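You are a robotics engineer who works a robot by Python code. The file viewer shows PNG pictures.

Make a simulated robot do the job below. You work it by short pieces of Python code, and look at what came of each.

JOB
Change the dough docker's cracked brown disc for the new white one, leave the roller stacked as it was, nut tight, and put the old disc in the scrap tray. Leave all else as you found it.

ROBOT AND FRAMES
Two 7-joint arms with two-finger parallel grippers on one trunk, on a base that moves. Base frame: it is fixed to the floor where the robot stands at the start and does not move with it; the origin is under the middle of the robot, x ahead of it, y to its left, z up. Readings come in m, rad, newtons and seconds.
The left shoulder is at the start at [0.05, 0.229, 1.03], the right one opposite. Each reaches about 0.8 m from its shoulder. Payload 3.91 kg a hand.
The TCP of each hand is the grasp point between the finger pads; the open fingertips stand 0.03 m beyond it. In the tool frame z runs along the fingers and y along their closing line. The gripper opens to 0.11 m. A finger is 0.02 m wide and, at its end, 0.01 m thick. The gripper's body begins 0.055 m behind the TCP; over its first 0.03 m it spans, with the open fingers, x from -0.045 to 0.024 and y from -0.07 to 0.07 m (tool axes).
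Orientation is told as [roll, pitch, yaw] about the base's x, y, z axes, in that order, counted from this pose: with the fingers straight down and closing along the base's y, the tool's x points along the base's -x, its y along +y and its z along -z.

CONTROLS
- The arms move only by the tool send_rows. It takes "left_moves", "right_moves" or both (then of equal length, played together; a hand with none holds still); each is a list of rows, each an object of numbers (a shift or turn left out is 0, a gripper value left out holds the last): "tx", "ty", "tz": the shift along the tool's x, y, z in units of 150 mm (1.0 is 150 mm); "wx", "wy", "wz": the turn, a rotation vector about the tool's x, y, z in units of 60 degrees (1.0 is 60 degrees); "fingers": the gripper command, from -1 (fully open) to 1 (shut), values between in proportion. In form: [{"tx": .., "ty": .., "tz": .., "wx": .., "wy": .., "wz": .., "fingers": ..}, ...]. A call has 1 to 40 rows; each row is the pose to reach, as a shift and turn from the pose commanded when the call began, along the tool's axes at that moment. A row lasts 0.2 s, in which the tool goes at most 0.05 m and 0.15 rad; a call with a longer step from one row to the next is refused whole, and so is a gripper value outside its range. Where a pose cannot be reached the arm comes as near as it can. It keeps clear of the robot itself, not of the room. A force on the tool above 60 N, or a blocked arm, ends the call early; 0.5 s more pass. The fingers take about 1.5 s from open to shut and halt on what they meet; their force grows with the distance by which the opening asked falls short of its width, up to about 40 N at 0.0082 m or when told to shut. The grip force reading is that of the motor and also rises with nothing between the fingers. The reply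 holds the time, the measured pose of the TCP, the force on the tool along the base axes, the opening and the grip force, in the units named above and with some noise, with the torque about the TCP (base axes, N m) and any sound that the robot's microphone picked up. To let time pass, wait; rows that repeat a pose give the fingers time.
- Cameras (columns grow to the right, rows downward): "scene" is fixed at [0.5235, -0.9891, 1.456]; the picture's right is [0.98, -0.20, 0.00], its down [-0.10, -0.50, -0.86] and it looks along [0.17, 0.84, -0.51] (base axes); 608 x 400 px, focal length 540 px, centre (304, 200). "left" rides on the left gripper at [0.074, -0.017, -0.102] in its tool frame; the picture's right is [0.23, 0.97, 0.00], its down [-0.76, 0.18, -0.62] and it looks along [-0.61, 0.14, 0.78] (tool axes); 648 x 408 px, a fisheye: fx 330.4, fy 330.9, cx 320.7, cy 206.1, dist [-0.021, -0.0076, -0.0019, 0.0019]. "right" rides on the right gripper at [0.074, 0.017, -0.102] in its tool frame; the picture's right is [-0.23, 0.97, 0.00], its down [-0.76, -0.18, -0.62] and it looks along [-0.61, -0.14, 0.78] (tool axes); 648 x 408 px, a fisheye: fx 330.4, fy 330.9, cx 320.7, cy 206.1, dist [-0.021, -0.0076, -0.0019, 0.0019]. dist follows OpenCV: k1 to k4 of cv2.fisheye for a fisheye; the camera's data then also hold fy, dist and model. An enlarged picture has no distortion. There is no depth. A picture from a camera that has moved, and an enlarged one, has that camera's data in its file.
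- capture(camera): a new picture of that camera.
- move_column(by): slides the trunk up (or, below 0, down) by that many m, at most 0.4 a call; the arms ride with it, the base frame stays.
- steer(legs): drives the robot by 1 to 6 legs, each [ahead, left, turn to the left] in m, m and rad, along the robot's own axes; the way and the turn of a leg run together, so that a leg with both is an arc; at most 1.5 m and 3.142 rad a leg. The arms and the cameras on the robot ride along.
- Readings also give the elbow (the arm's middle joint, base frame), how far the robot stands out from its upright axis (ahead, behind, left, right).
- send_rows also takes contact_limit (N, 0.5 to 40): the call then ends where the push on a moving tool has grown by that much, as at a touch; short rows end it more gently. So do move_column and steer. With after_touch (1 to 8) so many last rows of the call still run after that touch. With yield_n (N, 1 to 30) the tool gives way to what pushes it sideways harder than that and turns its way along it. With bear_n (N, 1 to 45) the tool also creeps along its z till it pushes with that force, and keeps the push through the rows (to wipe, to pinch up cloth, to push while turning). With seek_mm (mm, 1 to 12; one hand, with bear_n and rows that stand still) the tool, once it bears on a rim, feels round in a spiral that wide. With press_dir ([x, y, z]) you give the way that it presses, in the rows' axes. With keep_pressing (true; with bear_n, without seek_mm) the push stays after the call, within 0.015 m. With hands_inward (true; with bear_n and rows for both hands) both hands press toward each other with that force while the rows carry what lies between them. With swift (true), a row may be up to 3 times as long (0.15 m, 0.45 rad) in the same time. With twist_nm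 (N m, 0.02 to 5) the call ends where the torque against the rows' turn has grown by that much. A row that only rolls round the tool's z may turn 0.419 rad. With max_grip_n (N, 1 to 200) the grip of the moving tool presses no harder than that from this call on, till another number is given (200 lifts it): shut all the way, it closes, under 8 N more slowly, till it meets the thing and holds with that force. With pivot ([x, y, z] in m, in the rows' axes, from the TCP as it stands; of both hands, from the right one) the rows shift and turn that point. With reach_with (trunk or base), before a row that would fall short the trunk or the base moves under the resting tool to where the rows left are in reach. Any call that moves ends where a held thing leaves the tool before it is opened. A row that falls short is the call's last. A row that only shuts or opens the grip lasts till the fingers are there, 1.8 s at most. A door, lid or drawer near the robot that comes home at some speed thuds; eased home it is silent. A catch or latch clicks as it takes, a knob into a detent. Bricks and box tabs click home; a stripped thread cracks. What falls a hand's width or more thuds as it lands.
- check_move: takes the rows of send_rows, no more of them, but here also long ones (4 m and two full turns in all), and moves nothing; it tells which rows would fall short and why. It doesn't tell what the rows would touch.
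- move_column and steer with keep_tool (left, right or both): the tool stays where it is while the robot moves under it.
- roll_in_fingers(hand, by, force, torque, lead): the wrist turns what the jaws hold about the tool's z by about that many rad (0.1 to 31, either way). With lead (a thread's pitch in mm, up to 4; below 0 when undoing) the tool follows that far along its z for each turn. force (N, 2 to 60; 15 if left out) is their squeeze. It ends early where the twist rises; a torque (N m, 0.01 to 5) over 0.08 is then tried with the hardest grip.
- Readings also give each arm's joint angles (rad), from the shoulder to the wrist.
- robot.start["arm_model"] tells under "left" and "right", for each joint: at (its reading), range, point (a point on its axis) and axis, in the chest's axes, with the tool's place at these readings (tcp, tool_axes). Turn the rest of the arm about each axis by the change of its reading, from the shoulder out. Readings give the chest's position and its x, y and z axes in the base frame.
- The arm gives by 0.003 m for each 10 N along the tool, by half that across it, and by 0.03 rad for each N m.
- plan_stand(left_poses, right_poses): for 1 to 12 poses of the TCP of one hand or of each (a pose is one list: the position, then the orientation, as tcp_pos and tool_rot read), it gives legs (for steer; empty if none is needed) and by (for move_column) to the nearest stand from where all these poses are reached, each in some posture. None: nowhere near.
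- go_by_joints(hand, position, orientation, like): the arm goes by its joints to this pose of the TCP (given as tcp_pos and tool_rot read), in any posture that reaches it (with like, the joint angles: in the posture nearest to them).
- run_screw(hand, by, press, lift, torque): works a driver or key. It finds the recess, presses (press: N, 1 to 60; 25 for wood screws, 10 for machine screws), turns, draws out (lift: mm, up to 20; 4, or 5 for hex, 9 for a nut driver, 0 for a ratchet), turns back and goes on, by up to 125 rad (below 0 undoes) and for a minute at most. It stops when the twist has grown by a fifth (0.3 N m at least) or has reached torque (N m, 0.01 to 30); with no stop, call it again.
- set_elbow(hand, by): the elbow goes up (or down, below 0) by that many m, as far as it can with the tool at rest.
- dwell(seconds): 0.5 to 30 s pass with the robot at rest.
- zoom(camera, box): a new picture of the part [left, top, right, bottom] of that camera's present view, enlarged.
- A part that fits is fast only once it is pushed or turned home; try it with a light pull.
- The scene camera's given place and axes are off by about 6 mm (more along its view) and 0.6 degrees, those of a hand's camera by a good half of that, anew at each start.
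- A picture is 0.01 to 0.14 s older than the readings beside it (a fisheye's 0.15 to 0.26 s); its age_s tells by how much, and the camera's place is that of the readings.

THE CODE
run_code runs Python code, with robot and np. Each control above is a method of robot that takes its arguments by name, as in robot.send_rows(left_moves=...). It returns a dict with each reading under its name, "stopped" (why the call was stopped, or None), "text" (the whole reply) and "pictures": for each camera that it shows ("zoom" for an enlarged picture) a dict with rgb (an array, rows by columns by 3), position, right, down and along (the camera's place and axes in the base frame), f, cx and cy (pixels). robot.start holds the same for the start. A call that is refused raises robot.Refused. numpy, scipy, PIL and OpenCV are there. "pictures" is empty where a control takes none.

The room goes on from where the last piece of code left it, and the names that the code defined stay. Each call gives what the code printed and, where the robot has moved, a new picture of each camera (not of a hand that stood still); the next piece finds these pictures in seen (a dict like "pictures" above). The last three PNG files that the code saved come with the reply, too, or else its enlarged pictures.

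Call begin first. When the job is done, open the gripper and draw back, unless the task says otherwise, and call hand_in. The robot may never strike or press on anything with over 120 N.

Request:
begin()

```text
The code runs in /workdir/runs/start0.
time: 0.0
left_tcp_pos: [0.476, 0.0635, 1.1772]
left_tool_rot: [0.001, 0.001, 0.001]
left_contact_force: [-0.6, -0.1, 0.1]
left_ft_torque: [0.04, 0.0, 0.02]
left_gripper_width: 0.1101
left_finger_force: 0.0
left_joint angles: [2.274, 0.141, -1.651, 0.892, -1.012, 2.011, -2.292]
left_elbow: [0.2875, 0.2541, 1.2276]
right_tcp_pos: [0.3383, -0.2414, 1.1958]
right_tool_rot: [-0.001, -0.001, -0.001]
right_contact_force: [0.3, 0.6, 0.3]
right_ft_torque: [0.01, -0.02, 0.03]
right_gripper_width: 0.1101
right_finger_force: 0.0
right_joint angles: [2.735, 0.761, -1.97, 1.576, -0.742, 2.011, -2.307]
right_elbow: [0.1502, -0.4307, 1.2437]
trunk travel left (down, up): [-0.25, 0.253]
robot x, y, heading: [-0.002, -0.0016, -0.002]
stands out: [0.524, 0.295, 0.319, 0.501]
chest position: [0.0014, 0.0002, 1.0299]
chest axes: [[1.0, 0.0, 0.0], [0.0, 1.0, 0.0], [0.0, 0.0, 1.0]]
at 0 s; pictures: scene, right, left
```

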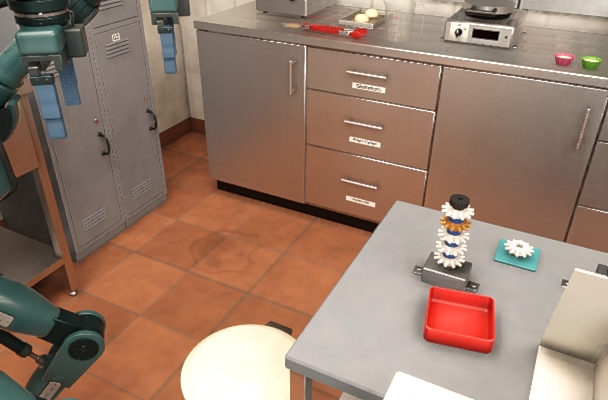

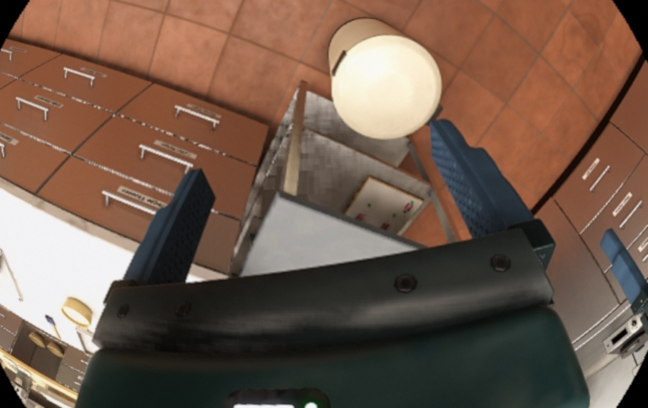

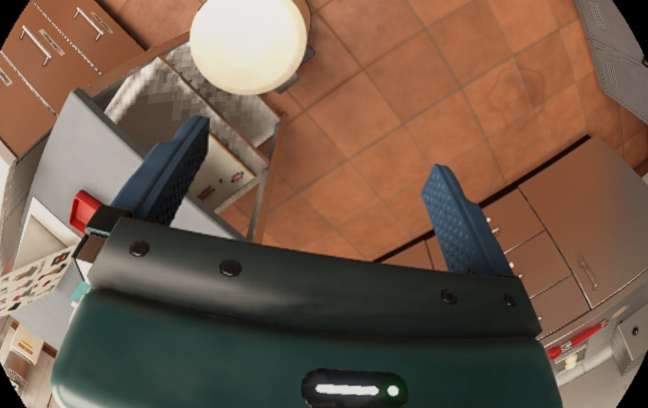

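```python
print(robot.start.keys())
print(robot.start['arm_model'])
r=robot.zoom(camera='scene',box=[400,180,560,300])
print(r['text'])
r=robot.zoom(camera='scene',box=[415,185,505,295])
r=robot.zoom(camera='scene',box=[280,180,608,400])
```

```text
dict_keys(['stopped', 'text', 'time', 'left_tcp_pos', 'left_tool_rot', 'left_contact_force', 'left_ft_torque', 'left_gripper_width', 'left_finger_force', 'left_joint angles', 'left_elbow', 'right_tcp_pos', 'right_tool_rot', 'right_contact_force', 'right_ft_torque', 'right_gripper_width', 'right_finger_force', 'right_joint angles', 'right_elbow', 'trunk travel left (down, up)', 'robot x, y, heading', 'stands out', 'chest position', 'chest axes', 'pictures', 'arm_model'])
{'left': {'at': [2.27434, 0.1419, -1.65126, 0.89221, -1.01212, 2.00992, -2.29232], 'range': [[-1.15192, 2.96706], [-0.40143, 2.56563], [-2.56563, 2.56563], [0.03491, 2.51327], [-2.86234, 2.86234], [-2.00713, 2.00713], [-3.00197, 3.00197]], 'point': [[0.05, 0.1646, 0.0], [0.05, 0.229, 0.0], [0.1202, 0.2421, 0.0596], [0.2872, 0.2531, 0.1991], [0.3544, 0.2024, 0.2496], [0.4763, 0.0638, 0.3363], [0.4763, 0.0638, 0.2813]], 'axis': [[0.0, -1.0, 0.0], [-0.6469, 0.0, 0.7625], [-0.7549, -0.1414, -0.6404], [0.6362, 0.0795, -0.7674], [-0.5979, 0.6794, -0.4253], [0.7507, 0.6606, 0.0], [-0.0001, 0.0001, 1.0]], 'slides': [False, False, False, False, False, False, False], 'tcp': [0.4763, 0.0638, 0.1463], 'tool_axes': [[-1.0, -0.0001, -0.0001], [-0.0001, 1.0, -0.0001], [0.0001, -0.0001, -1.0]]}, 'right': {'at': [2.73493, 0.76079, -1.97117, 1.57586, -0.74107, 2.00992, -2.3075], 'range': [[-1.15192, 2.96706], [-0.40143, 2.56563], [-2.56563, 2.56563], [0.03491, 2.51327], [-2.86234, 2.86234], [-2.00713, 2.00713], [-3.00197, 3.00197]], 'point': [[0.05, -0.1646, 0.0], [0.05, -0.229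, 0.0], [0.0766, -0.2931, 0.0619], [0.151, -0.4294, 0.2148], [0.2151, -0.3788, 0.269], [0.3391, -0.242, 0.3558], [0.3391, -0.2419, 0.3008]], 'axis': [[0.0, -1.0, 0.0], [0.9184, 0.0, -0.3956], [0.2865, -0.6895, 0.6652], [-0.7395, 0.2822, 0.6111], [0.6077, 0.6705, 0.4256], [-0.7411, 0.6714, 0.0004], [0.0001, 0.0006, -1.0]], 'slides': [False, False, False, False, False, False, False], 'tcp': [0.3391, -0.2418, 0.1658], 'tool_axes': [[-1.0, -0.0007, -0.0001], [-0.0007, 1.0, 0.0006], [0.0001, 0.0006, -1.0]]}}
3.33 times; it has an f, cx and cy of its own
at 0 s; pictures: 002_zoom.png, 003_zoom.png, 004_zoom.png
```

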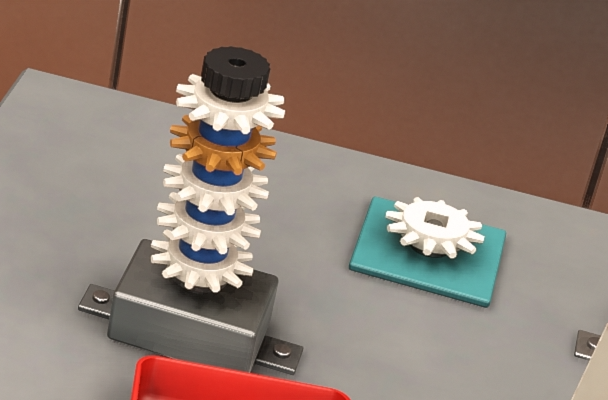

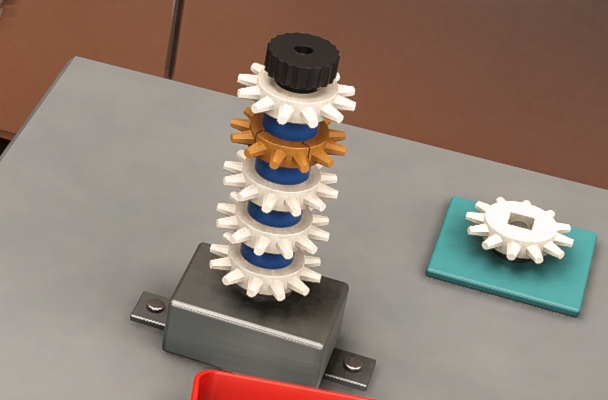

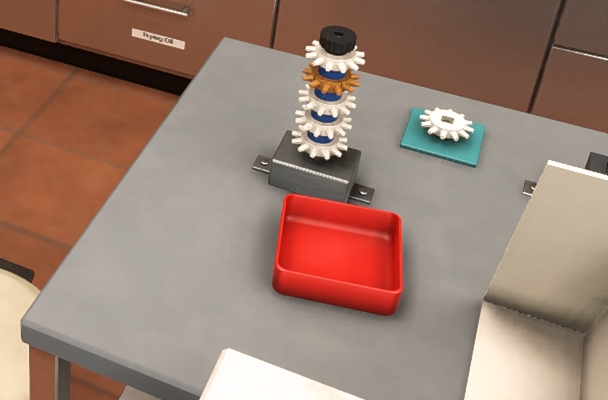

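```python
import cv2
from PIL import Image
from scipy.spatial.transform import Rotation as Rot
np.set_printoptions(precision=4,suppress=True,linewidth=160)
P0=robot.start['pictures']
for k,v in P0.items(): print(k,{a:b for a,b in v.items() if a!='rgb'})
def ray(p,u,v):
    if p.get('model') and p.get('dist') is not None:
        K=np.array([[p['f'],0,p['cx']],[0,p.get('fy',p['f']),p['cy']],[0,0,1.]])
        x,y=cv2.fisheye.undistortPoints(np.array([[[u,v]]],float),K,np.array(p['dist'],float))[0,0]
    else:
        x,y=(u-p['cx'])/p['f'],(v-p['cy'])/p.get('fy',p['f'])
    d=x*np.array(p['right'])+y*np.array(p['down'])+np.array(p['along'])
    return np.array(p['position'],float),d/np.linalg.norm(d)
def onz(p,u,v,z):
    o,d=ray(p,u,v); return o+d*(z-o[2])/d[2]
def proj(p,X):
    X=np.atleast_2d(np.array(X,float))-np.array(p['position'])
    c=np.stack([X@np.array(p['right']),X@np.array(p['down']),X@np.array(p['along'])],1)
    if p.get('model') and p.get('dist') is not None:
        r=np.hypot(c[:,0],c[:,1]); th=np.arctan2(r,c[:,2]); k=p['dist']
        td=th*(1+k[0]*th**2+k[1]*th**4+k[2]*th**6+k[3]*th**8)
        s=td/np.maximum(r,1e-12)
        return np.stack([p['cx']+p['f']*c[:,0]*s,p['cy']+p.get('fy',p['f'])*c[:,1]*s],1)
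    return np.stack([p['cx']+p['f']*c[:,0]/c[:,2],p['cy']+p.get('fy',p['f'])*c[:,1]/c[:,2]],1)
def tri(obs):
    A=np.zeros((3,3));b=np.zeros(3);R=[]
    for p,u,v in obs:
        o,d=ray(p,u,v);M=np.eye(3)-np.outer(d,d);A+=M;b+=M@o;R.append((o,M))
    X=np.linalg.solve(A,b)
    return X,[round(float(np.linalg.norm(M@(X-o))),4) for o,M in R]
print('corner',tri([(P0['scene'],286,357),(P0['right'],280,191),(P0['left'],77,89)]))
print('bin',tri([(P0['scene'],238,372),(P0['right'],386,86),(P0['left'],247,38)]))
```

```text
scene {'position': array([ 0.5235, -0.9891,  1.456 ]), 'right': array([ 0.9798, -0.1999,  0.    ]), 'down': array([-0.1018, -0.4988, -0.8607]), 'along': array([ 0.1721,  0.8433, -0.5091]), 'f': 540.5, 'cx': 304.0, 'cy': 200.0, 'age_s': 0.072}
right {'position': array([ 0.2659, -0.2241,  1.2975]), 'right': array([0.2261, 0.9741, 0.0009]), 'down': array([ 0.761 , -0.1773,  0.6241]), 'along': array([ 0.6081, -0.1405, -0.7813]), 'f': 330.4, 'cx': 320.7, 'cy': 206.1, 'fy': 330.9, 'dist': array([-0.021 , -0.0076, -0.0019,  0.0019]), 'model': 'fisheye', 'age_s': 0.227}
left {'position': array([0.4019, 0.0458, 1.277 ]), 'right': array([-0.226 ,  0.9741, -0.0007]), 'down': array([0.7628, 0.1774, 0.6219]), 'along': array([ 0.6059,  0.14  , -0.783 ]), 'f': 330.4, 'cx': 320.7, 'cy': 206.1, 'fy': 330.9, 'dist': array([-0.021 , -0.0076, -0.0019,  0.0019]), 'model': 'fisheye', 'age_s': 0.218}
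corner (array([ 0.6151, -0.3756,  0.787 ]), [0.0074, 0.0097, 0.0056])
bin (array([ 0.5548, -0.1073,  0.4788]), [0.0067, 0.0101, 0.0099])
at 0 s; pictures: none, as the robot has not moved
```

```python
S=P0['scene']
for n,(u,v,z) in dict(c1=(286,357,.79),c2=(396,201,.79),far=(608,250,.79),near=(395,400,.79),base=(449,270,.83),tray=(460,322,.80),newd=(519,247,.81),lt=(418,270,.79),rt=(473,286,.79),board=(399,372,.80),box=(575,270,.95)).items(): print(n,onz(S,u,v,z))
r=robot.zoom(camera='scene',box=[150,250,400,400])
r=robot.zoom(camera='scene',box=[430,230,608,400])
r=robot.zoom(camera='left',box=[0,0,330,400])
```

```text
c1 [ 0.6199 -0.3705  0.79  ]
c2 [0.9652 0.0651 0.79  ]
far [ 1.331  -0.2145  0.79  ]
near [ 0.7644 -0.4861  0.79  ]
base [ 0.949  -0.2577  0.83  ]
tray [ 0.9263 -0.3614  0.8   ]
newd [ 1.1353 -0.1921  0.81  ]
lt [ 0.9158 -0.1986  0.79  ]
rt [ 1.    -0.266  0.79 ]
board [ 0.7848 -0.445   0.8   ]
box [ 1.0536 -0.4359  0.95  ]
at 0 s; pictures: 005_zoom.png, 006_zoom.png, 007_zoom.png
```

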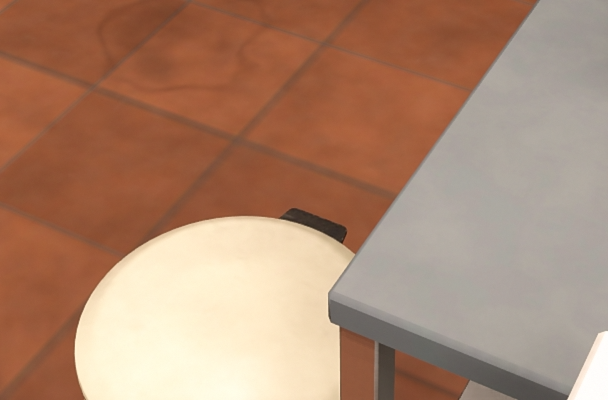

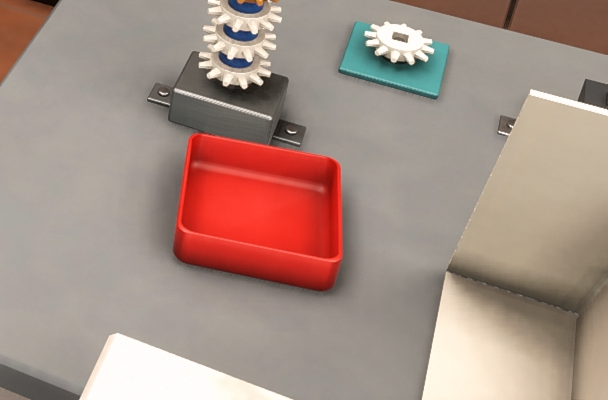

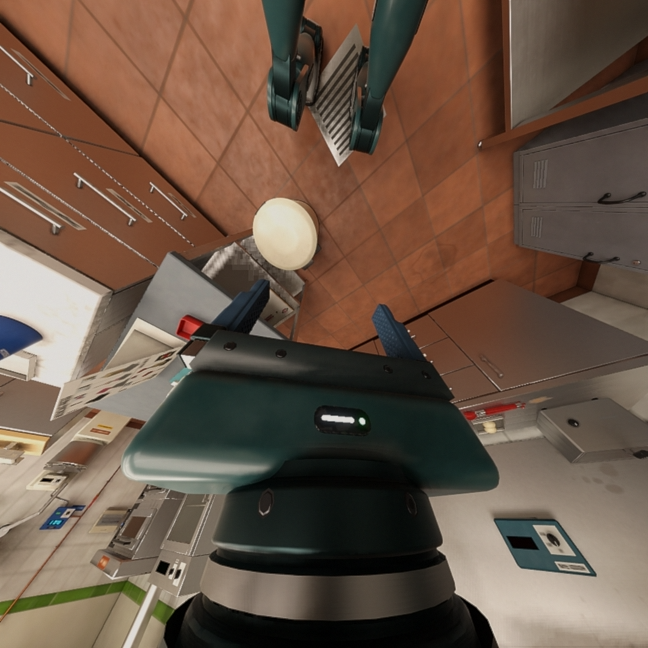

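```python
R0=np.diag([-1.,1,-1])
def rpy2R(r): return Rot.from_euler('xyz',r).as_matrix()@R0
def R2rpy(R): return Rot.from_matrix(R@R0.T).as_euler('xyz')
def Rz(a): return Rot.from_euler('z',a).as_matrix()
def state(): return robot.capture(camera='scene')
r=state(); print(r.keys()); print(r['text'])
yaw=np.radians(-38.4)
for hand in ['left','right']:
  for yw in [yaw,yaw-np.pi/2]:
    poses=[[0.95,-0.258,1.06,0,0,yw],[0.95,-0.258,0.93,0,0,yw],[1.135,-0.192,0.82,0,0,yw],[0.926,-0.361,0.86,0,0,yw]]
    try:
        q=robot.plan_stand(**{hand+'_poses':poses}); print(hand,yw,q['text'])
    except Exception as e: print(hand,e)
```

```text
dict_keys(['stopped', 'text', 'taken', 'pictures'])
taken
left -0.6702064327658225 legs: None
by: None
left -2.241002759560719 legs: None
by: None
right -0.6702064327658225 legs: [[0.825, 0.375, 0.0]]
by: 0.0
right -2.241002759560719 legs: [[0.825, 0.375, 0.0]]
by: 0.0
at 0 s; pictures: scene
```

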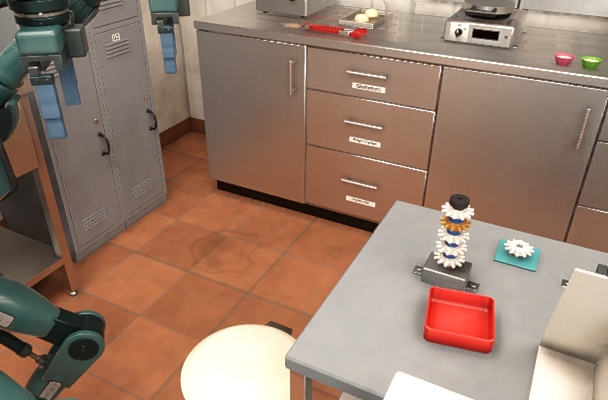

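```python
def brief(r,hands=('left','right')):
    print('t',r.get('time'),'stopped:',r['stopped'],'base',r.get('robot x, y, heading'),'chest',r.get('chest position'))
    for h in hands:
        if h+'_tcp_pos' in r: print(h,'pos',r[h+'_tcp_pos'],'rot',r[h+'_tool_rot'],'F',r[h+'_contact_force'],'T',r[h+'_ft_torque'],'w',r[h+'_gripper_width'],'ff',r[h+'_finger_force'])
r=robot.steer(legs=[[0.15,0.40,0],[0.65,0.25,0]])
print(r['text'])
r=robot.steer(legs=[[0,0,-0.67]])
print(r['text'])
r=robot.zoom(camera='left',box=[0,0,648,408])
r=robot.zoom(camera='right',box=[0,0,648,408])
```

```text
time: 7.7
left_tcp_pos: [1.2618, 0.7299, 1.1767]
left_tool_rot: [0.001, -0.001, 0.018]
left_contact_force: [0.0, -0.2, 0.3]
left_ft_torque: [0.05, 0.01, -0.01]
left_gripper_width: 0.1101
left_finger_force: 0.1
left_joint angles: [2.274, 0.141, -1.651, 0.892, -1.012, 2.011, -2.292]
left_elbow: [1.0718, 0.9123, 1.231]
right_tcp_pos: [1.1301, 0.422, 1.1951]
right_tool_rot: [0.0, 0.002, 0.016]
right_contact_force: [-0.5, 0.4, -1.0]
right_ft_torque: [0.02, 0.01, 0.02]
right_gripper_width: 0.1101
right_finger_force: 0.0
right_joint angles: [2.735, 0.761, -1.97, 1.576, -0.742, 2.011, -2.307]
right_elbow: [0.9454, 0.2297, 1.2461]
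trunk travel left (down, up): [-0.25, 0.253]
robot x, y, heading: [0.7896, 0.6599, 0.021]
stands out: [0.525, 0.295, 0.319, 0.501]
chest position: [0.7872, 0.6585, 1.0292]
chest axes: [[0.9999, 0.0171, -0.0002], [-0.0171, 0.9999, -0.0001], [0.0002, 0.0001, 1.0]]
time: 10.0
left_tcp_pos: [1.204, 0.4185, 1.1757]
left_tool_rot: [-0.001, -0.001, -0.653]
left_contact_force: [-0.3, 0.8, -0.7]
left_ft_torque: [-0.01, 0.0, 0.0]
left_gripper_width: 0.1101
left_finger_force: 0.1
left_joint angles: [2.274, 0.141, -1.651, 0.892, -1.012, 2.011, -2.292]
left_elbow: [1.1709, 0.6874, 1.2305]
right_tcp_pos: [0.9093, 0.2608, 1.196]
right_tool_rot: [-0.001, 0.001, -0.652]
right_contact_force: [0.2, -1.0, -0.7]
right_ft_torque: [-0.01, -0.02, -0.02]
right_gripper_width: 0.1101
right_finger_force: 0.0
right_joint angles: [2.735, 0.761, -1.97, 1.576, -0.742, 2.009, -2.307]
right_elbow: [0.6458, 0.2212, 1.2424]
trunk travel left (down, up): [-0.25, 0.253]
robot x, y, heading: [0.7873, 0.6595, -0.653]
stands out: [0.524, 0.295, 0.319, 0.501]
chest position: [0.7873, 0.6586, 1.0292]
chest axes: [[0.7948, -0.6069, 0.0], [0.6069, 0.7948, -0.0001], [0.0001, 0.0001, 1.0]]
at 10 s; pictures: scene, right, left, 016_zoom.png, 017_zoom.png
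```

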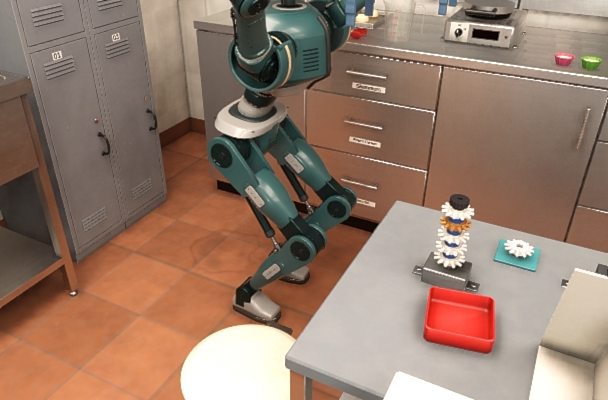

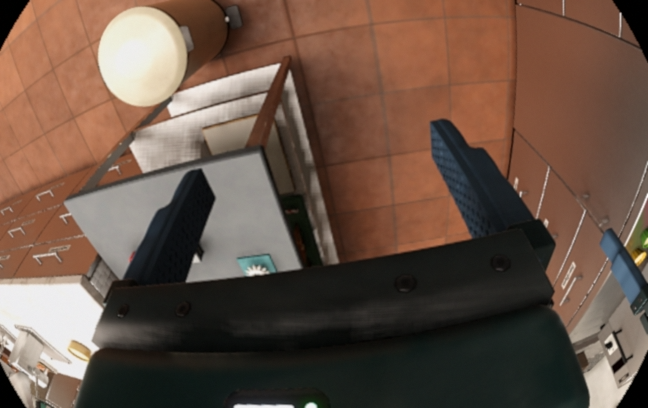

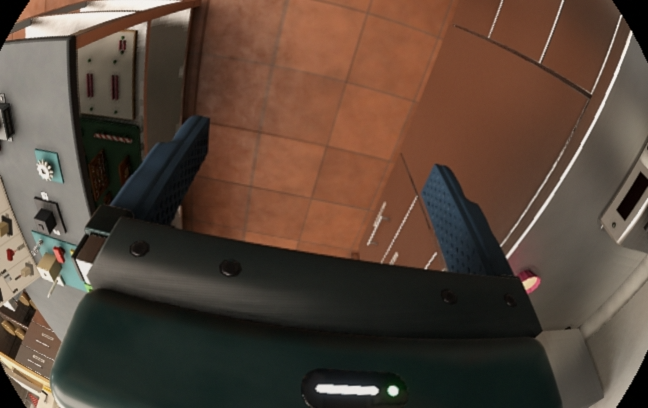

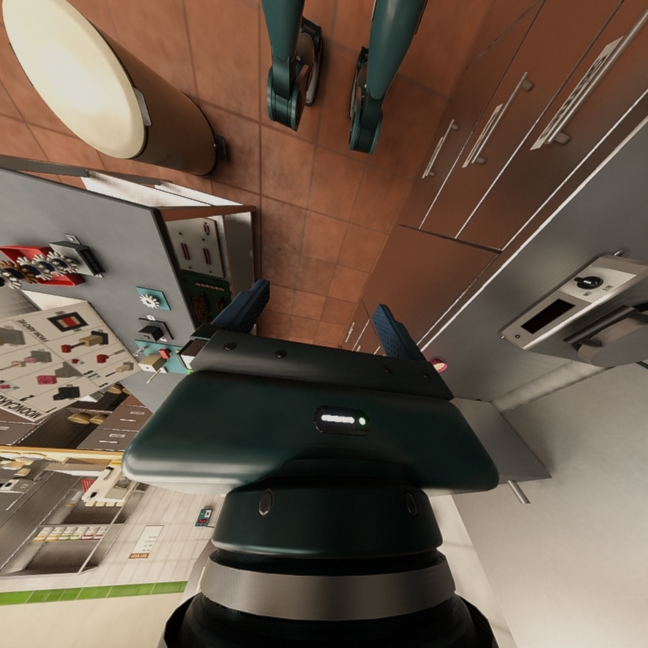

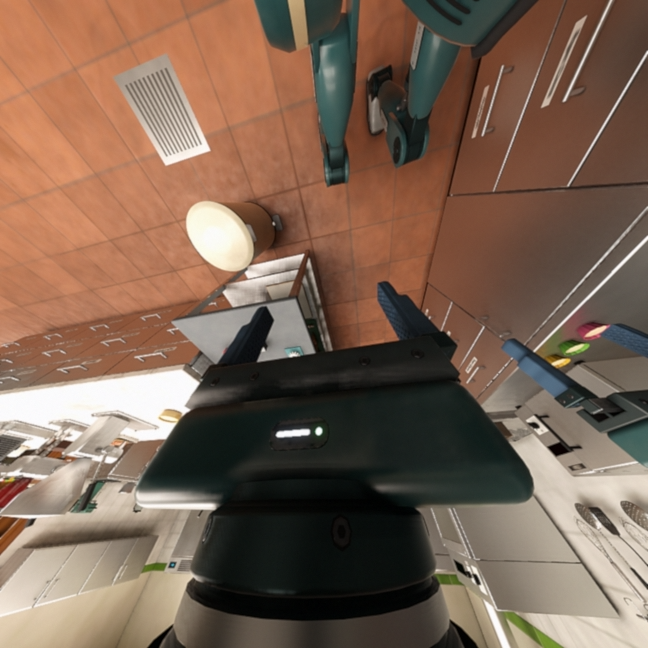

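```python
ZR=r['pictures']['zoom']; print({a:b for a,b in ZR.items() if a!='rgb'})
ZL=robot.zoom(camera='left',box=[0,0,648,408])['pictures']['zoom']
C1=np.array([0.62,-0.37]); Ndir=np.array([0.784,-0.621]); Edir=np.array([0.621,0.784])
def ne(X): X=np.array(X)[:2]-C1; return np.array([X@Ndir,X@Edir]).round(3)
print('kick',[ne(onz(ZR,u,v,0)) for u,v in [(458,140),(446,200),(425,288)]])
print('drawer corner',tri([(ZR,449,194),(ZL,399,224)]),ne(tri([(ZR,449,194),(ZL,399,224)])[0]))
print('table corner',tri([(ZR,296,296),(ZL,157,209),(S,396,201)]),ne(tri([(ZR,296,296),(ZL,157,209),(S,396,201)])[0]))
print('scene kick',[ne(onz(S,u,v,0)) for u,v in [(218,190),(370,232)]])
print('counter top',[ne(onz(S,u,v,0.9)) for u,v in [(194,22),(608,80)]])
print('knees',tri([(ZR,337,178),(ZL,283,122)]),tri([(ZR,408,160),(ZL,362,150)]))
for by in [0]:
    for hand in ['left','right']:
        poses=[[0.95,-0.258,1.06,0,0,-2.24],[0.95,-0.258,0.93,0,0,-2.24],[1.135,-0.192,0.82,0,0,-2.24],[0.926,-0.361,0.86,0,0,-2.24]]
        print(hand,robot.plan_stand(**{hand+'_poses':poses})['text'])
```

```text
{'position': array([0.8612, 0.3181, 1.2975]), 'right': array([0.7712, 0.6366, 0.0004]), 'down': array([ 0.4975, -0.6031,  0.6235]), 'along': array([ 0.3971, -0.4806, -0.7818]), 'f': 151.1, 'cx': 323.8, 'cy': 323.8, 'age_s': 0.212}
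kick [array([-0.351,  1.479]), array([-0.085,  1.487]), array([0.556, 1.476])]
drawer corner (array([ 1.4614,  0.8841, -0.0054]), [0.0071, 0.0071]) [-0.119  1.506]
table corner (array([0.9607, 0.0507, 0.7939]), [0.0095, 0.0101, 0.0044]) [0.006 0.541]
scene kick [array([-1.271,  1.535]), array([-0.383,  1.525])]
counter top [array([-1.283,  1.489]), array([0.417, 1.418])]
knees (array([0.8545, 0.4159, 0.3754]), [0.0077, 0.0077]) (array([1.0452, 0.6589, 0.3616]), [0.0018, 0.0018])
left legs: [[0.15, -0.225, 0.0], [0.0, 0.0, -1.571]]
by: 0.1
right legs: [[0.3, -0.15, 0.0], [0.0, 0.0, 0.262]]
by: 0.0
at 10 s; pictures: scene, 019_zoom.png
```

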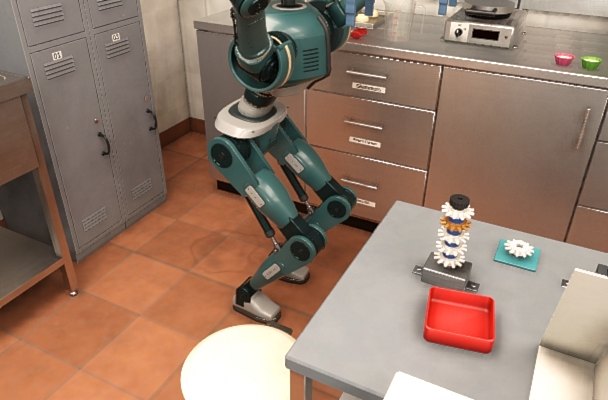

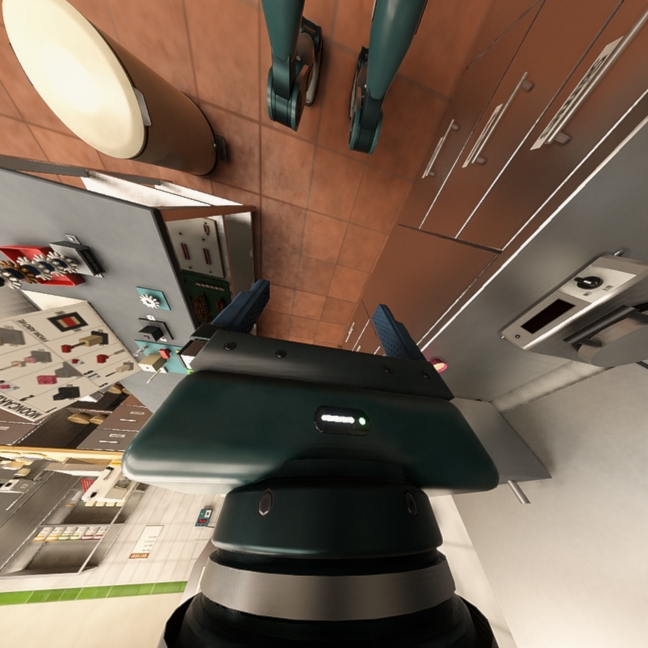

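```python
r=robot.move_column(by=0.12); brief(r)
r=robot.steer(legs=[[0.2,0.03,0],[0,0,-1.588]]); brief(r); print(r['stands out'], ne(r['robot x, y, heading']))
ZL=robot.zoom(camera='left',box=[0,0,648,408])['pictures']['zoom']
ZR=robot.zoom(camera='right',box=[0,0,648,408])['pictures']['zoom']
```

```text
t 12.0 stopped: None base [0.7873, 0.6595, -0.653] chest [0.7865, 0.6572, 1.1496]
left pos [1.2047, 0.4198, 1.2954] rot [-0.001, -0.001, -0.653] F [-0.7, 0.0, -0.3] T [-0.03, -0.02, -0.01] w 0.1101 ff 0.1
right pos [0.909, 0.2584, 1.315] rot [0.002, 0.0, -0.653] F [-0.2, 0.1, 0.0] T [0.03, 0.0, -0.01] w 0.1101 ff 0.1
t 17.4 stopped: None base [0.9668, 0.5603, -2.248] chest [0.9664, 0.5593, 1.1506]
left pos [0.7149, 0.1497, 1.2955] rot [0.003, 0.0, -2.25] F [-0.4, 0.5, -0.5] T [-0.01, 0.01, -0.04] w 0.1101 ff 0.0
right pos [0.5654, 0.4473, 1.315] rot [0.003, 0.0, -2.25] F [-0.6, -0.2, 0.0] T [-0.01, 0.0, -0.02] w 0.1101 ff 0.0
[0.524, 0.295, 0.318, 0.501] [-0.306  0.945]
at 17 s; pictures: scene, right, left, 025_zoom.png, 026_zoom.png
```

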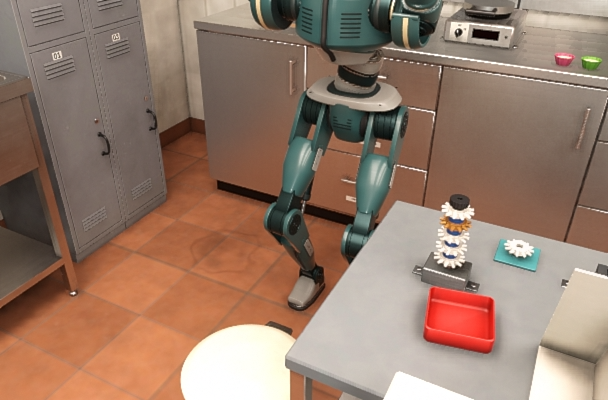

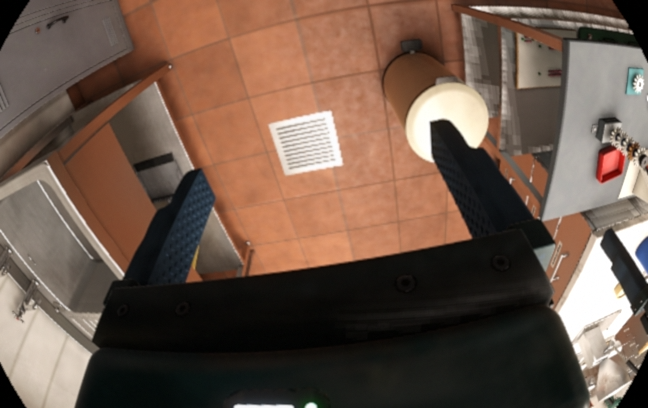

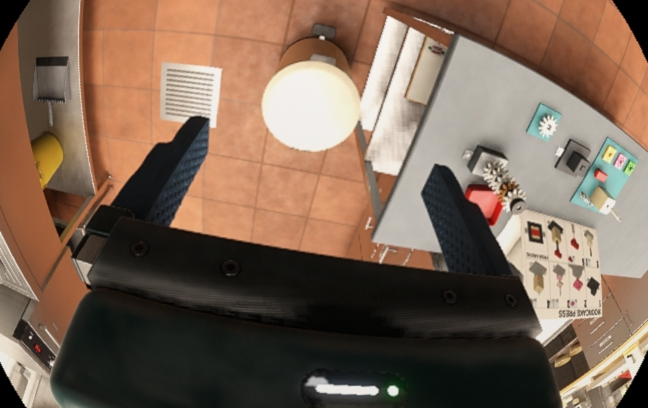

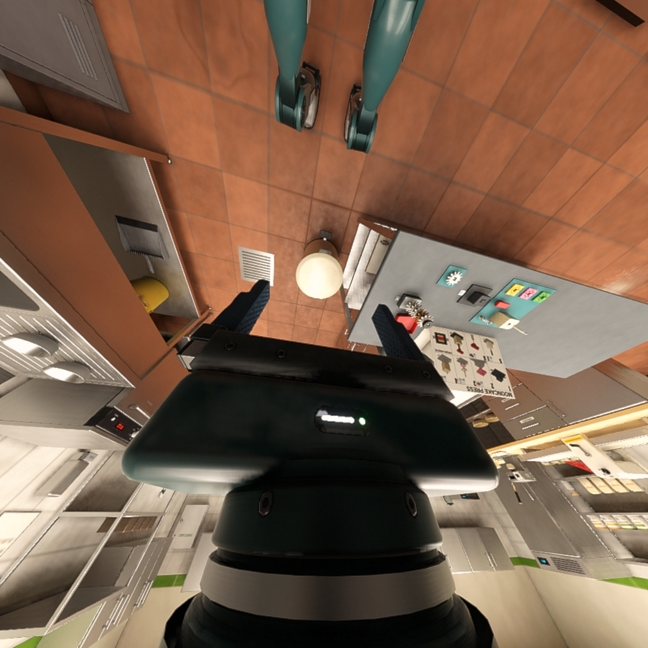

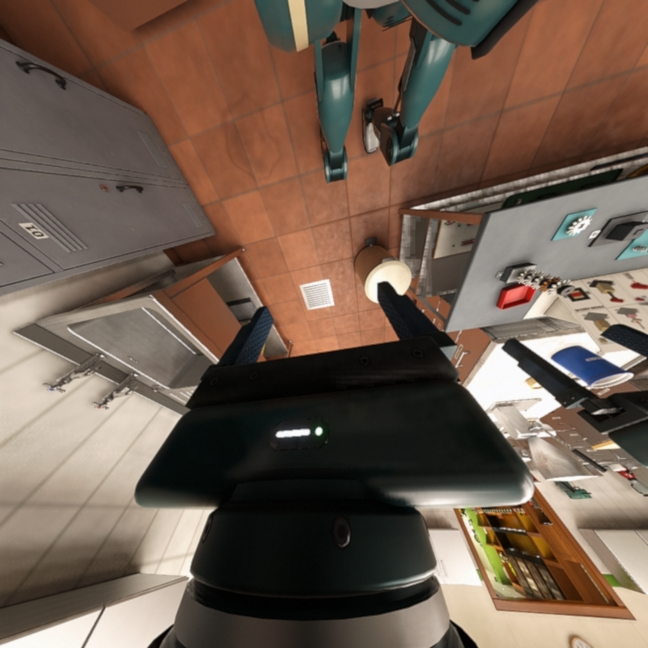

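```python
for a,b in [((336,181),(290,128)),((402,163),(360,152))]:
    X,e=tri([(ZR,*a),(ZL,*b)]); print('knee',X,e,ne(X))
X,e=tri([(ZR,487,213),(ZL,399,230),(S,396,201)]); print('c2',X,e,ne(X))
X,e=tri([(ZR,447,332),(ZL,349,340),(S,286,357)]); print('c1',X,e,ne(X))
X,e=tri([(ZR,401,208),(ZL,360,217)]); print('leg foot',X,e,ne(X))
X,e=tri([(ZR,577,226),(ZL,455,276),(S,519,247)]); print('new',X,e,ne(X))
X,e=tri([(seen['left'],519,206),(S,459,198)]); print('nut',X,e,ne(X))
for u,v in [(648,303),(520,262)]: print(ne(onz(ZL,u,v,.79)))
```

```text
knee [0.7306 0.5005 0.3963] [0.0005, 0.0005] [-0.454  0.751]
knee [0.9619 0.304  0.4251] [0.0046, 0.0046] [-0.151  0.741]
c2 [0.9489 0.0455 0.7971] [0.0105, 0.003, 0.0097] [-0.    0.53]
c1 [ 0.6134 -0.3778  0.7972] [0.009, 0.0036, 0.0054] [-0.   -0.01]
leg foot [ 0.9603  0.0246 -0.0028] [0.0021, 0.0021] [0.022 0.521]
new [ 1.1122 -0.2108  0.82  ] [0.0125, 0.0055, 0.01] [0.287 0.43 ]
nut [ 0.9443 -0.2492  0.9784] [0.0056, 0.0056] [0.179 0.296]
[1.285 0.515]
[0.519 0.533]
at 17 s; pictures: none, as the robot has not moved
```

```python
r=robot.steer(legs=[[0.04,0.31,0]]); brief(r); b=ne(r['robot x, y, heading']); print(b)
r=robot.steer(legs=[[float(b[1]-0.82),0,0]],contact_limit=10); brief(r); b=ne(r['robot x, y, heading']); print(b)
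print(r['text'])
```

```text
t 20.8 stopped: None base [1.1813, 0.3331, -2.255] chest [1.1827, 0.3343, 1.1498]
left pos [0.9324, -0.0769, 1.2968] rot [0.001, 0.0, -2.25] F [-0.3, 0.7, -0.1] T [0.01, -0.03, -0.01] w 0.1101 ff 0.1
right pos [0.7794, 0.222, 1.3158] rot [0.003, 0.0, -2.248] F [0.0, -0.2, 0.5] T [0.02, 0.0, -0.03] w 0.1101 ff 0.0
[0.003 0.9  ]
t 22.9 stopped: None base [1.1322, 0.2697, -2.25] chest [1.1328, 0.2704, 1.1497]
left pos [0.8823, -0.1395, 1.2973] rot [0.001, 0.0, -2.249] F [0.3, -1.1, 0.3] T [-0.03, 0.01, -0.02] w 0.1101 ff 0.0
right pos [0.7296, 0.1593, 1.3154] rot [0.001, 0.0, -2.248] F [-0.6, -0.4, 0.0] T [-0.01, 0.0, 0.0] w 0.1101 ff 0.0
[0.004 0.82 ]
time: 22.9
left_tcp_pos: [0.8823, -0.1395, 1.2973]
left_tool_rot: [0.001, 0.0, -2.249]
left_contact_force: [0.3, -1.1, 0.3]
left_ft_torque: [-0.03, 0.01, -0.02]
left_gripper_width: 0.1101
left_finger_force: 0.0
left_joint angles: [2.276, 0.14, -1.655, 0.888, -1.009, 2.011, -2.293]
left_elbow: [1.1482, -0.1097, 1.3506]
right_tcp_pos: [0.7296, 0.1593, 1.3154]
right_tool_rot: [0.001, 0.0, -2.248]
right_contact_force: [-0.6, -0.4, 0.0]
right_ft_torque: [-0.01, 0.0, 0.0]
right_gripper_width: 0.1101
right_finger_force: 0.0
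right_joint angles: [2.738, 0.759, -1.976, 1.574, -0.74, 2.009, -2.309]
right_elbow: [0.703, 0.4225, 1.363]
trunk travel left (down, up): [-0.369, 0.134]
robot x, y, heading: [1.1322, 0.2697, -2.25]
stands out: [0.524, 0.295, 0.318, 0.501]
chest position: [1.1328, 0.2704, 1.1497]
chest axes: [[-0.6281, -0.7781, 0.0], [0.7781, -0.6281, 0.0001], [-0.0001, 0.0, 1.0]]
at 23 s; pictures: scene, right, left
```

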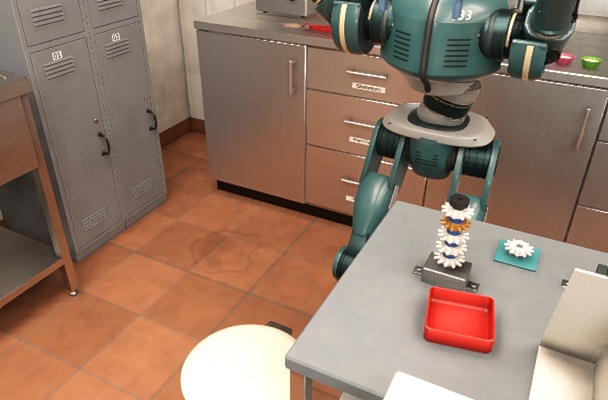

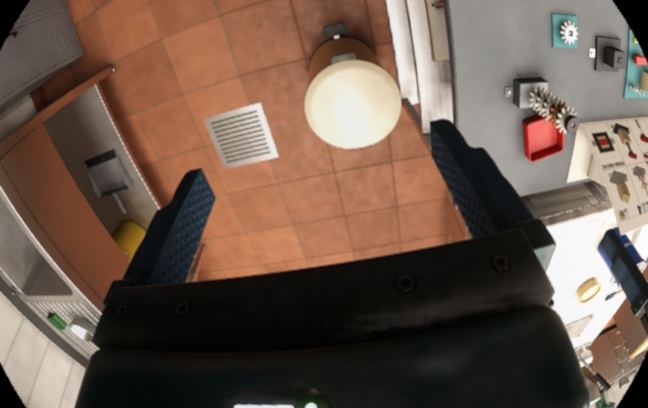

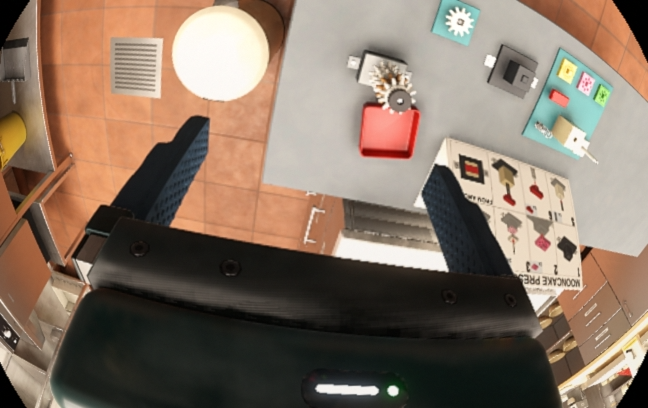

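```python
H=-2.25
AH=np.array([np.cos(H),np.sin(H),0]); LF=np.array([-np.sin(H),np.cos(H),0]); UP=np.array([0,0,1.])
def Rdown(yaw): return Rz(yaw)@R0
LAST=r
def meas(n=4):
    global LAST
    rs=[robot.dwell(seconds=0.5) for i in range(n)]; LAST=rs[-1]
    o={}
    for h in ['left','right']:
        o[h]=dict(p=np.mean([q[h+'_tcp_pos'] for q in rs],0),R=Rot.from_matrix([rpy2R(q[h+'_tool_rot']) for q in rs]).mean().as_matrix(),
                  F=np.mean([q[h+'_contact_force'] for q in rs],0),T=np.mean([q[h+'_ft_torque'] for q in rs],0),w=rs[-1][h+'_gripper_width'])
    return o
CMD={}
def sync(hands=('left','right'),n=6):
    m=meas(n)
    for h in hands: CMD[h]=(m[h]['p'].copy(),m[h]['R'].copy())
    return m
sync()
def row(p0,Rr,p,R,f=None):
    t=Rr.T@(p-p0)/0.15; w=Rot.from_matrix(Rr.T@R).as_rotvec()/np.radians(60)
    d=dict(tx=float(t[0]),ty=float(t[1]),tz=float(t[2]),wx=float(w[0]),wy=float(w[1]),wz=float(w[2]))
    if f is not None: d['fingers']=float(f)
    return d
def mkrows(hand,p,R,step=0.025,astep=0.1,f=None,hold=0):
    p0,Rr=CMD[hand]; rv=Rot.from_matrix(Rr.T@R).as_rotvec()
    n=int(max(1,np.ceil(np.linalg.norm(p-p0)/step),np.ceil(np.linalg.norm(rv)/astep))); n=min(n,40-hold)
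    rows=[row(p0,Rr,p0+(p-p0)*(i/n),Rr@Rot.from_rotvec(rv*i/n).as_matrix(),f) for i in range(1,n+1)]
    return rows+[rows[-1]]*hold
def move(hand,p=None,R=None,step=0.025,astep=0.1,f=None,hold=0,check=True,quiet=False,**kw):
    global LAST
    p=CMD[hand][0] if p is None else np.array(p,float); R=CMD[hand][1] if R is None else R
    rows=mkrows(hand,p,R,step,astep,f,hold)
    if check:
        c=robot.check_move(**{hand+'_moves':rows})
        if 'short' in c['text'] and not c['text'].lower().startswith('all'): 
            print('CHECK:',c['text']); raise RuntimeError('unreachable')
    r=robot.send_rows(**{hand+'_moves':rows},**kw); LAST=r
    if r['stopped'] or np.linalg.norm(np.array(r[hand+'_tcp_pos'])-p)>0.005:
        CMD[hand]=(np.array(r[hand+'_tcp_pos']),rpy2R(r[hand+'_tool_rot'])); print('!! resynced',r['stopped'])
    else: CMD[hand]=(p.copy(),R.copy())
    if not quiet: brief(r,[hand])
    return r
def fw(w): return 1-2*w/0.11
NUT=np.array([0.944,-0.252,0.98])
print(robot.check_move(left_moves=mkrows('left',NUT+[0,0,0.10],Rdown(H))))
print(robot.check_move(left_moves=mkrows('left',NUT+[0,0,0.10]+AH*0.4,Rdown(H)))['text'])
```

```text
{'stopped': None, 'text': 'every row is in reach', 'every row is in reach': '', 'pictures': {}}
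left hand would fall short: row 5, 6, 7, 8, 9, 10, 11, 12, 13, 14, 15, 16, 17, 18, 19, 20, 21 (row 5: joint 6 at its end (1 is at the shoulder); short by 0.017 m and 0.0 rad; no clear posture reaches the last pose from here; it does with the base 0.45 m ahead and 0.0 to the left; with reach_with the robot looks for a place from which the rows are in reach)
at 26 s; pictures: scene
```

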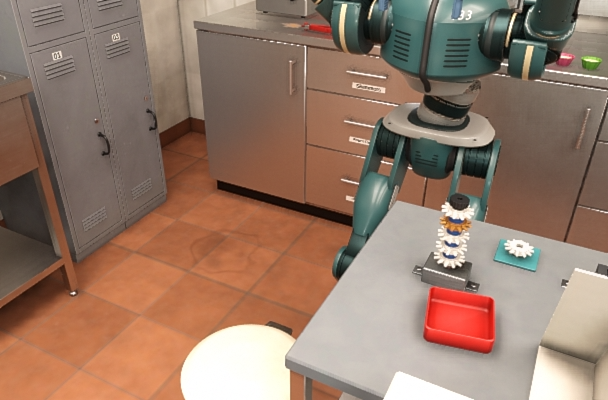

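```python
def zm(cam,X,half=54):
    p=robot.capture(camera=cam)['pictures'][cam]
    u,v=proj(p,X)[0]; W,Hh=p['rgb'].shape[1],p['rgb'].shape[0]
    hv=half*Hh/W
    box=[float(u-half),float(v-hv),float(u+half),float(v+hv)]
    return robot.zoom(camera=cam,box=[int(round(b)) for b in box])['pictures']['zoom']
r=move('left',NUT+[0,0,0.10],Rdown(H)); print(r['left_joint angles'],r['left_elbow'])
Z1=zm('left',NUT-[0,0,0.04],80)
print({a:b for a,b in Z1.items() if a!='rgb'},Z1['rgb'].shape)
```

```text
t 28.6 stopped: None base [1.1322, 0.2697, -2.25] chest [1.1329, 0.2704, 1.1488]
left pos [0.9434, -0.2528, 1.0787] rot [-0.002, -0.001, -2.248] F [0.0, -0.2, -0.4] T [0.0, -0.01, -0.02] w 0.1101 ff 0.1
[2.019, 0.565, -1.89, 1.401, -1.19, 1.571, -2.368] [1.2431, -0.2011, 1.2626]
{'position': array([ 0.9773, -0.1839,  1.1804]), 'right': array([ 0.9008, -0.4341, -0.0007]), 'down': array([-0.3389, -0.7045,  0.6236]), 'along': array([-0.2712, -0.5616, -0.7817]), 'f': 1176.3, 'cx': 326.7, 'cy': 800.5, 'age_s': 0.215} (648, 648, 3)
at 29 s; pictures: scene, left, 043_zoom.png
```

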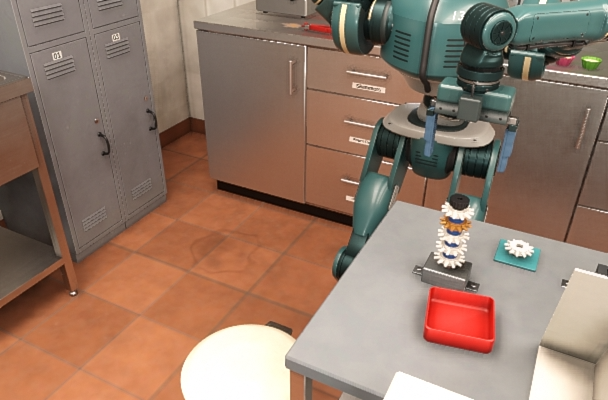

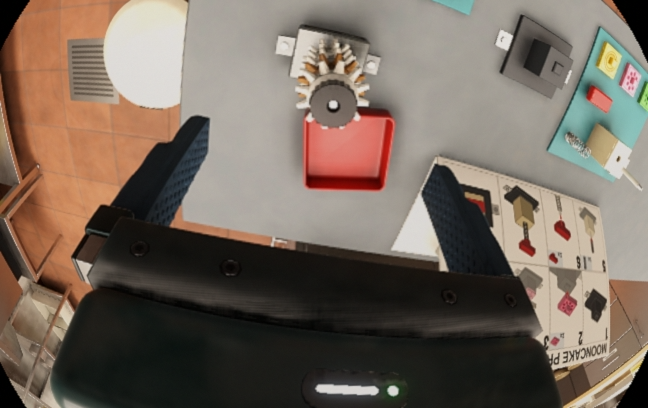

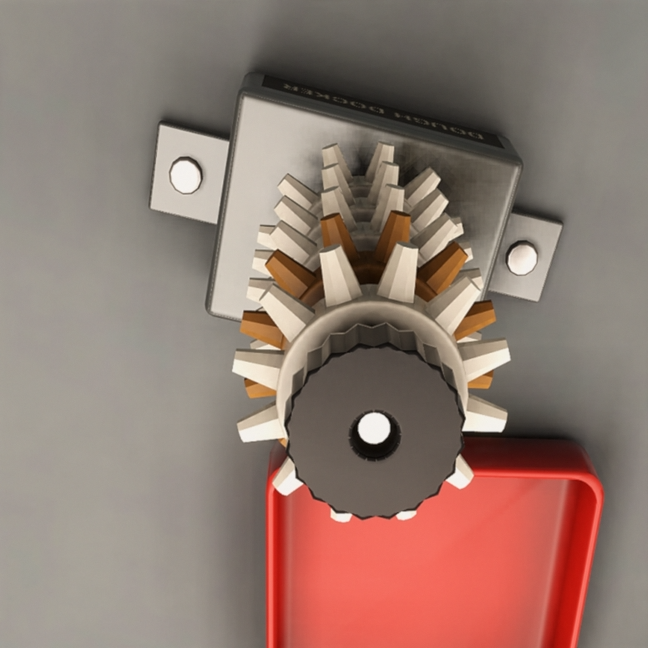

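```python
for i in range(4):
    q=robot.dwell(seconds=0.5); p=robot.capture(camera='left')['pictures']['left']; print(q['left_tcp_pos'],q['left_tool_rot'],p['position'],p['along'],p['right'])
def W(n,e,z): return np.array([*(C1+n*Ndir+e*Edir),z])
def Rview(azim,tilt):  # fingers tilted forward from down by tilt, toward azimuth
    return Rz(azim)@Rot.from_euler('y',-tilt).as_matrix()@R0
CAMT={'left':np.array([0.074,-0.017,-0.102]),'right':np.array([0.074,0.017,-0.102])}
az=H+np.radians(55)
Rr=Rview(az,np.radians(60)); d=np.array([np.cos(az),np.sin(az),0])
cam=NUT*[1,1,0]+[0,0,0.98]-d*0.33
pr=cam-Rr@CAMT['right']; print(pr,ne(pr),ne(cam))
print(robot.check_move(right_moves=mkrows('right',pr,Rr))['text'])
```

```text
[0.943, -0.2523, 1.0789] [0.0, -0.001, -2.248] [ 0.9771 -0.1837  1.18  ] [-0.2719 -0.5612 -0.7817] [ 0.9    -0.4359 -0.0003]
[0.9447, -0.2534, 1.0787] [0.0, -0.001, -2.248] [ 0.977  -0.1837  1.1801] [-0.272  -0.5612 -0.7816] [ 0.8999 -0.436  -0.0002]
[0.9447, -0.2534, 1.0787] [0.0, -0.001, -2.248] [ 0.977  -0.1836  1.1801] [-0.272  -0.5612 -0.7817] [ 0.8999 -0.436  -0.0002]
[0.9447, -0.2534, 1.0787] [0.0, -0.001, -2.248] [ 0.977  -0.1837  1.1801] [-0.272  -0.5612 -0.7817] [ 0.8999 -0.436  -0.0002]
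[ 0.871  -0.0601  0.9931] [0.004 0.399] [-0.088  0.486]
every row is in reach
at 31 s; pictures: scene
```

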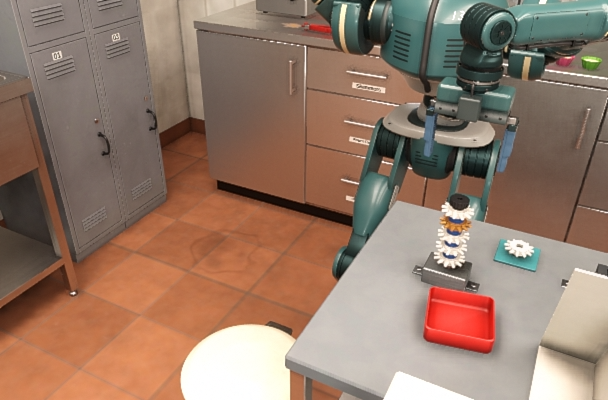

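```python
r=move('right',pr,Rr); print(r['right_joint angles'],r['right_elbow'])
def zm(cam,X,half=54):
    p=robot.capture(camera=cam)['pictures'][cam]
    u,v=proj(p,X)[0]
    hv=half*(400/608 if cam=='scene' else 1)
    return robot.zoom(camera=cam,box=[int(round(b)) for b in [u-half,v-hv,u+half,v+hv]])['pictures']['zoom']
Z2=zm('right',NUT-[0,0,0.075],95)
Z3=zm('right',NUT-[0,0,0.035],54)
for Z in (Z2,Z3): print({a:b for a,b in Z.items() if a!='rgb'})
```

```text
t 34.5 stopped: None base [1.1322, 0.2697, -2.25] chest [1.1321, 0.2704, 1.1497]
right pos [0.8705, -0.0584, 0.9924] rot [-0.004, -1.052, -1.287] F [-0.1, -0.3, -0.2] T [0.04, 0.02, -0.02] w 0.1101 ff 0.1
[1.712, 0.705, -1.96, 2.248, -2.74, 0.571, -1.84] [0.6207, 0.3015, 1.1778]
Traceback (most recent call last):
  File "code13", line 8, in <module>
    Z2=zm('right',NUT-[0,0,0.075],95)
  File "code13", line 7, in zm
    return robot.zoom(camera=cam,box=[int(round(b)) for b in [u-half,v-hv,u+half,v+hv]])['pictures']['zoom']
           ~~~~~~~~~~^^^^^^^^^^^^^^^^^^^^^^^^^^^^^^^^^^^^^^^^^^^^^^^^^^^^^^^^^^^^^^^^^^^
Refused: -15 is not a number from 0 to 408
at 34 s; pictures: scene, right
```

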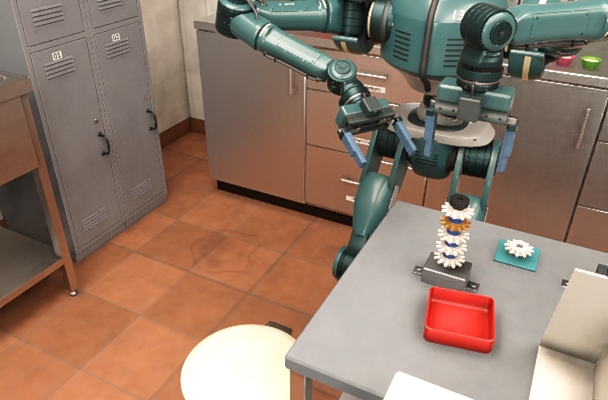

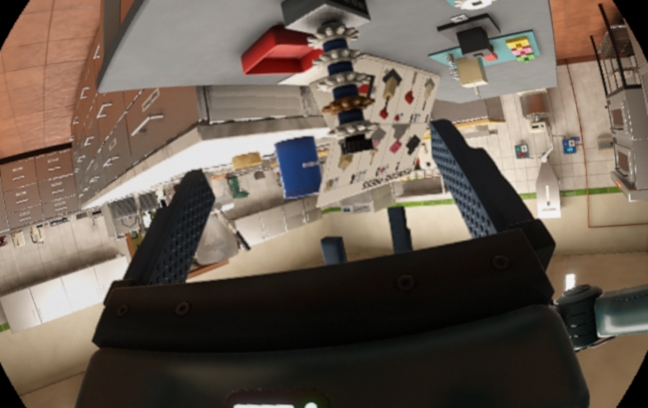

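```python
def zm(cam,X,half=54):
    p=robot.capture(camera=cam)['pictures'][cam]
    u,v=proj(p,X)[0]; Hh,Ww=p['rgb'].shape[:2]
    hv=half*(400/608 if cam=='scene' else 1)
    u=np.clip(u,half,Ww-half); v=np.clip(v,hv,Hh-hv)
    return robot.zoom(camera=cam,box=[int(round(b)) for b in [u-half,v-hv,u+half,v+hv]])['pictures']['zoom']
def lookpose(hand,target,az,tilt,dist,z):
    Rr=Rview(az,tilt); d=np.array([np.cos(az),np.sin(az),0])
    cam=np.array([target[0],target[1],z])-d*dist
    return cam-Rr@CAMT[hand],Rr
pr,Rr=lookpose('right',NUT,az,np.radians(52),0.30,0.945); print(pr,ne(pr))
r=move('right',pr,Rr)
Z2=zm('right',NUT-[0,0,0.075],105)
Z3=zm('right',NUT-[0,0,0.035],54)
for Z in (Z2,Z3): print({a:b for a,b in Z.items() if a!='rgb'})
```

```text
[ 0.8794 -0.0895  0.9405] [0.029 0.381]
t 35.5 stopped: None base [1.1322, 0.2698, -2.25] chest [1.1321, 0.2706, 1.1496]
right pos [0.8801, -0.0884, 0.9398] rot [0.006, -0.909, -1.291] F [0.1, -0.5, -0.6] T [0.0, -0.01, 0.01] w 0.1101 ff 0.1
{'position': array([0.8631, 0.0381, 0.9443]), 'right': array([0.9738, 0.1363, 0.1821]), 'down': array([-0.1798, -0.0287,  0.9833]), 'along': array([ 0.1392, -0.9903, -0.0034]), 'f': 886.0, 'cx': 206.5, 'cy': 484.8, 'age_s': 0.22}
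{'position': array([0.8631, 0.0381, 0.9443]), 'right': array([0.9738, 0.1363, 0.1821]), 'down': array([-0.1798, -0.0287,  0.9833]), 'along': array([ 0.1392, -0.9903, -0.0034]), 'f': 1903.4, 'cx': 61.9, 'cy': 361.2, 'age_s': 0.22}
at 35 s; pictures: scene, right, 062_zoom.png, 064_zoom.png
```

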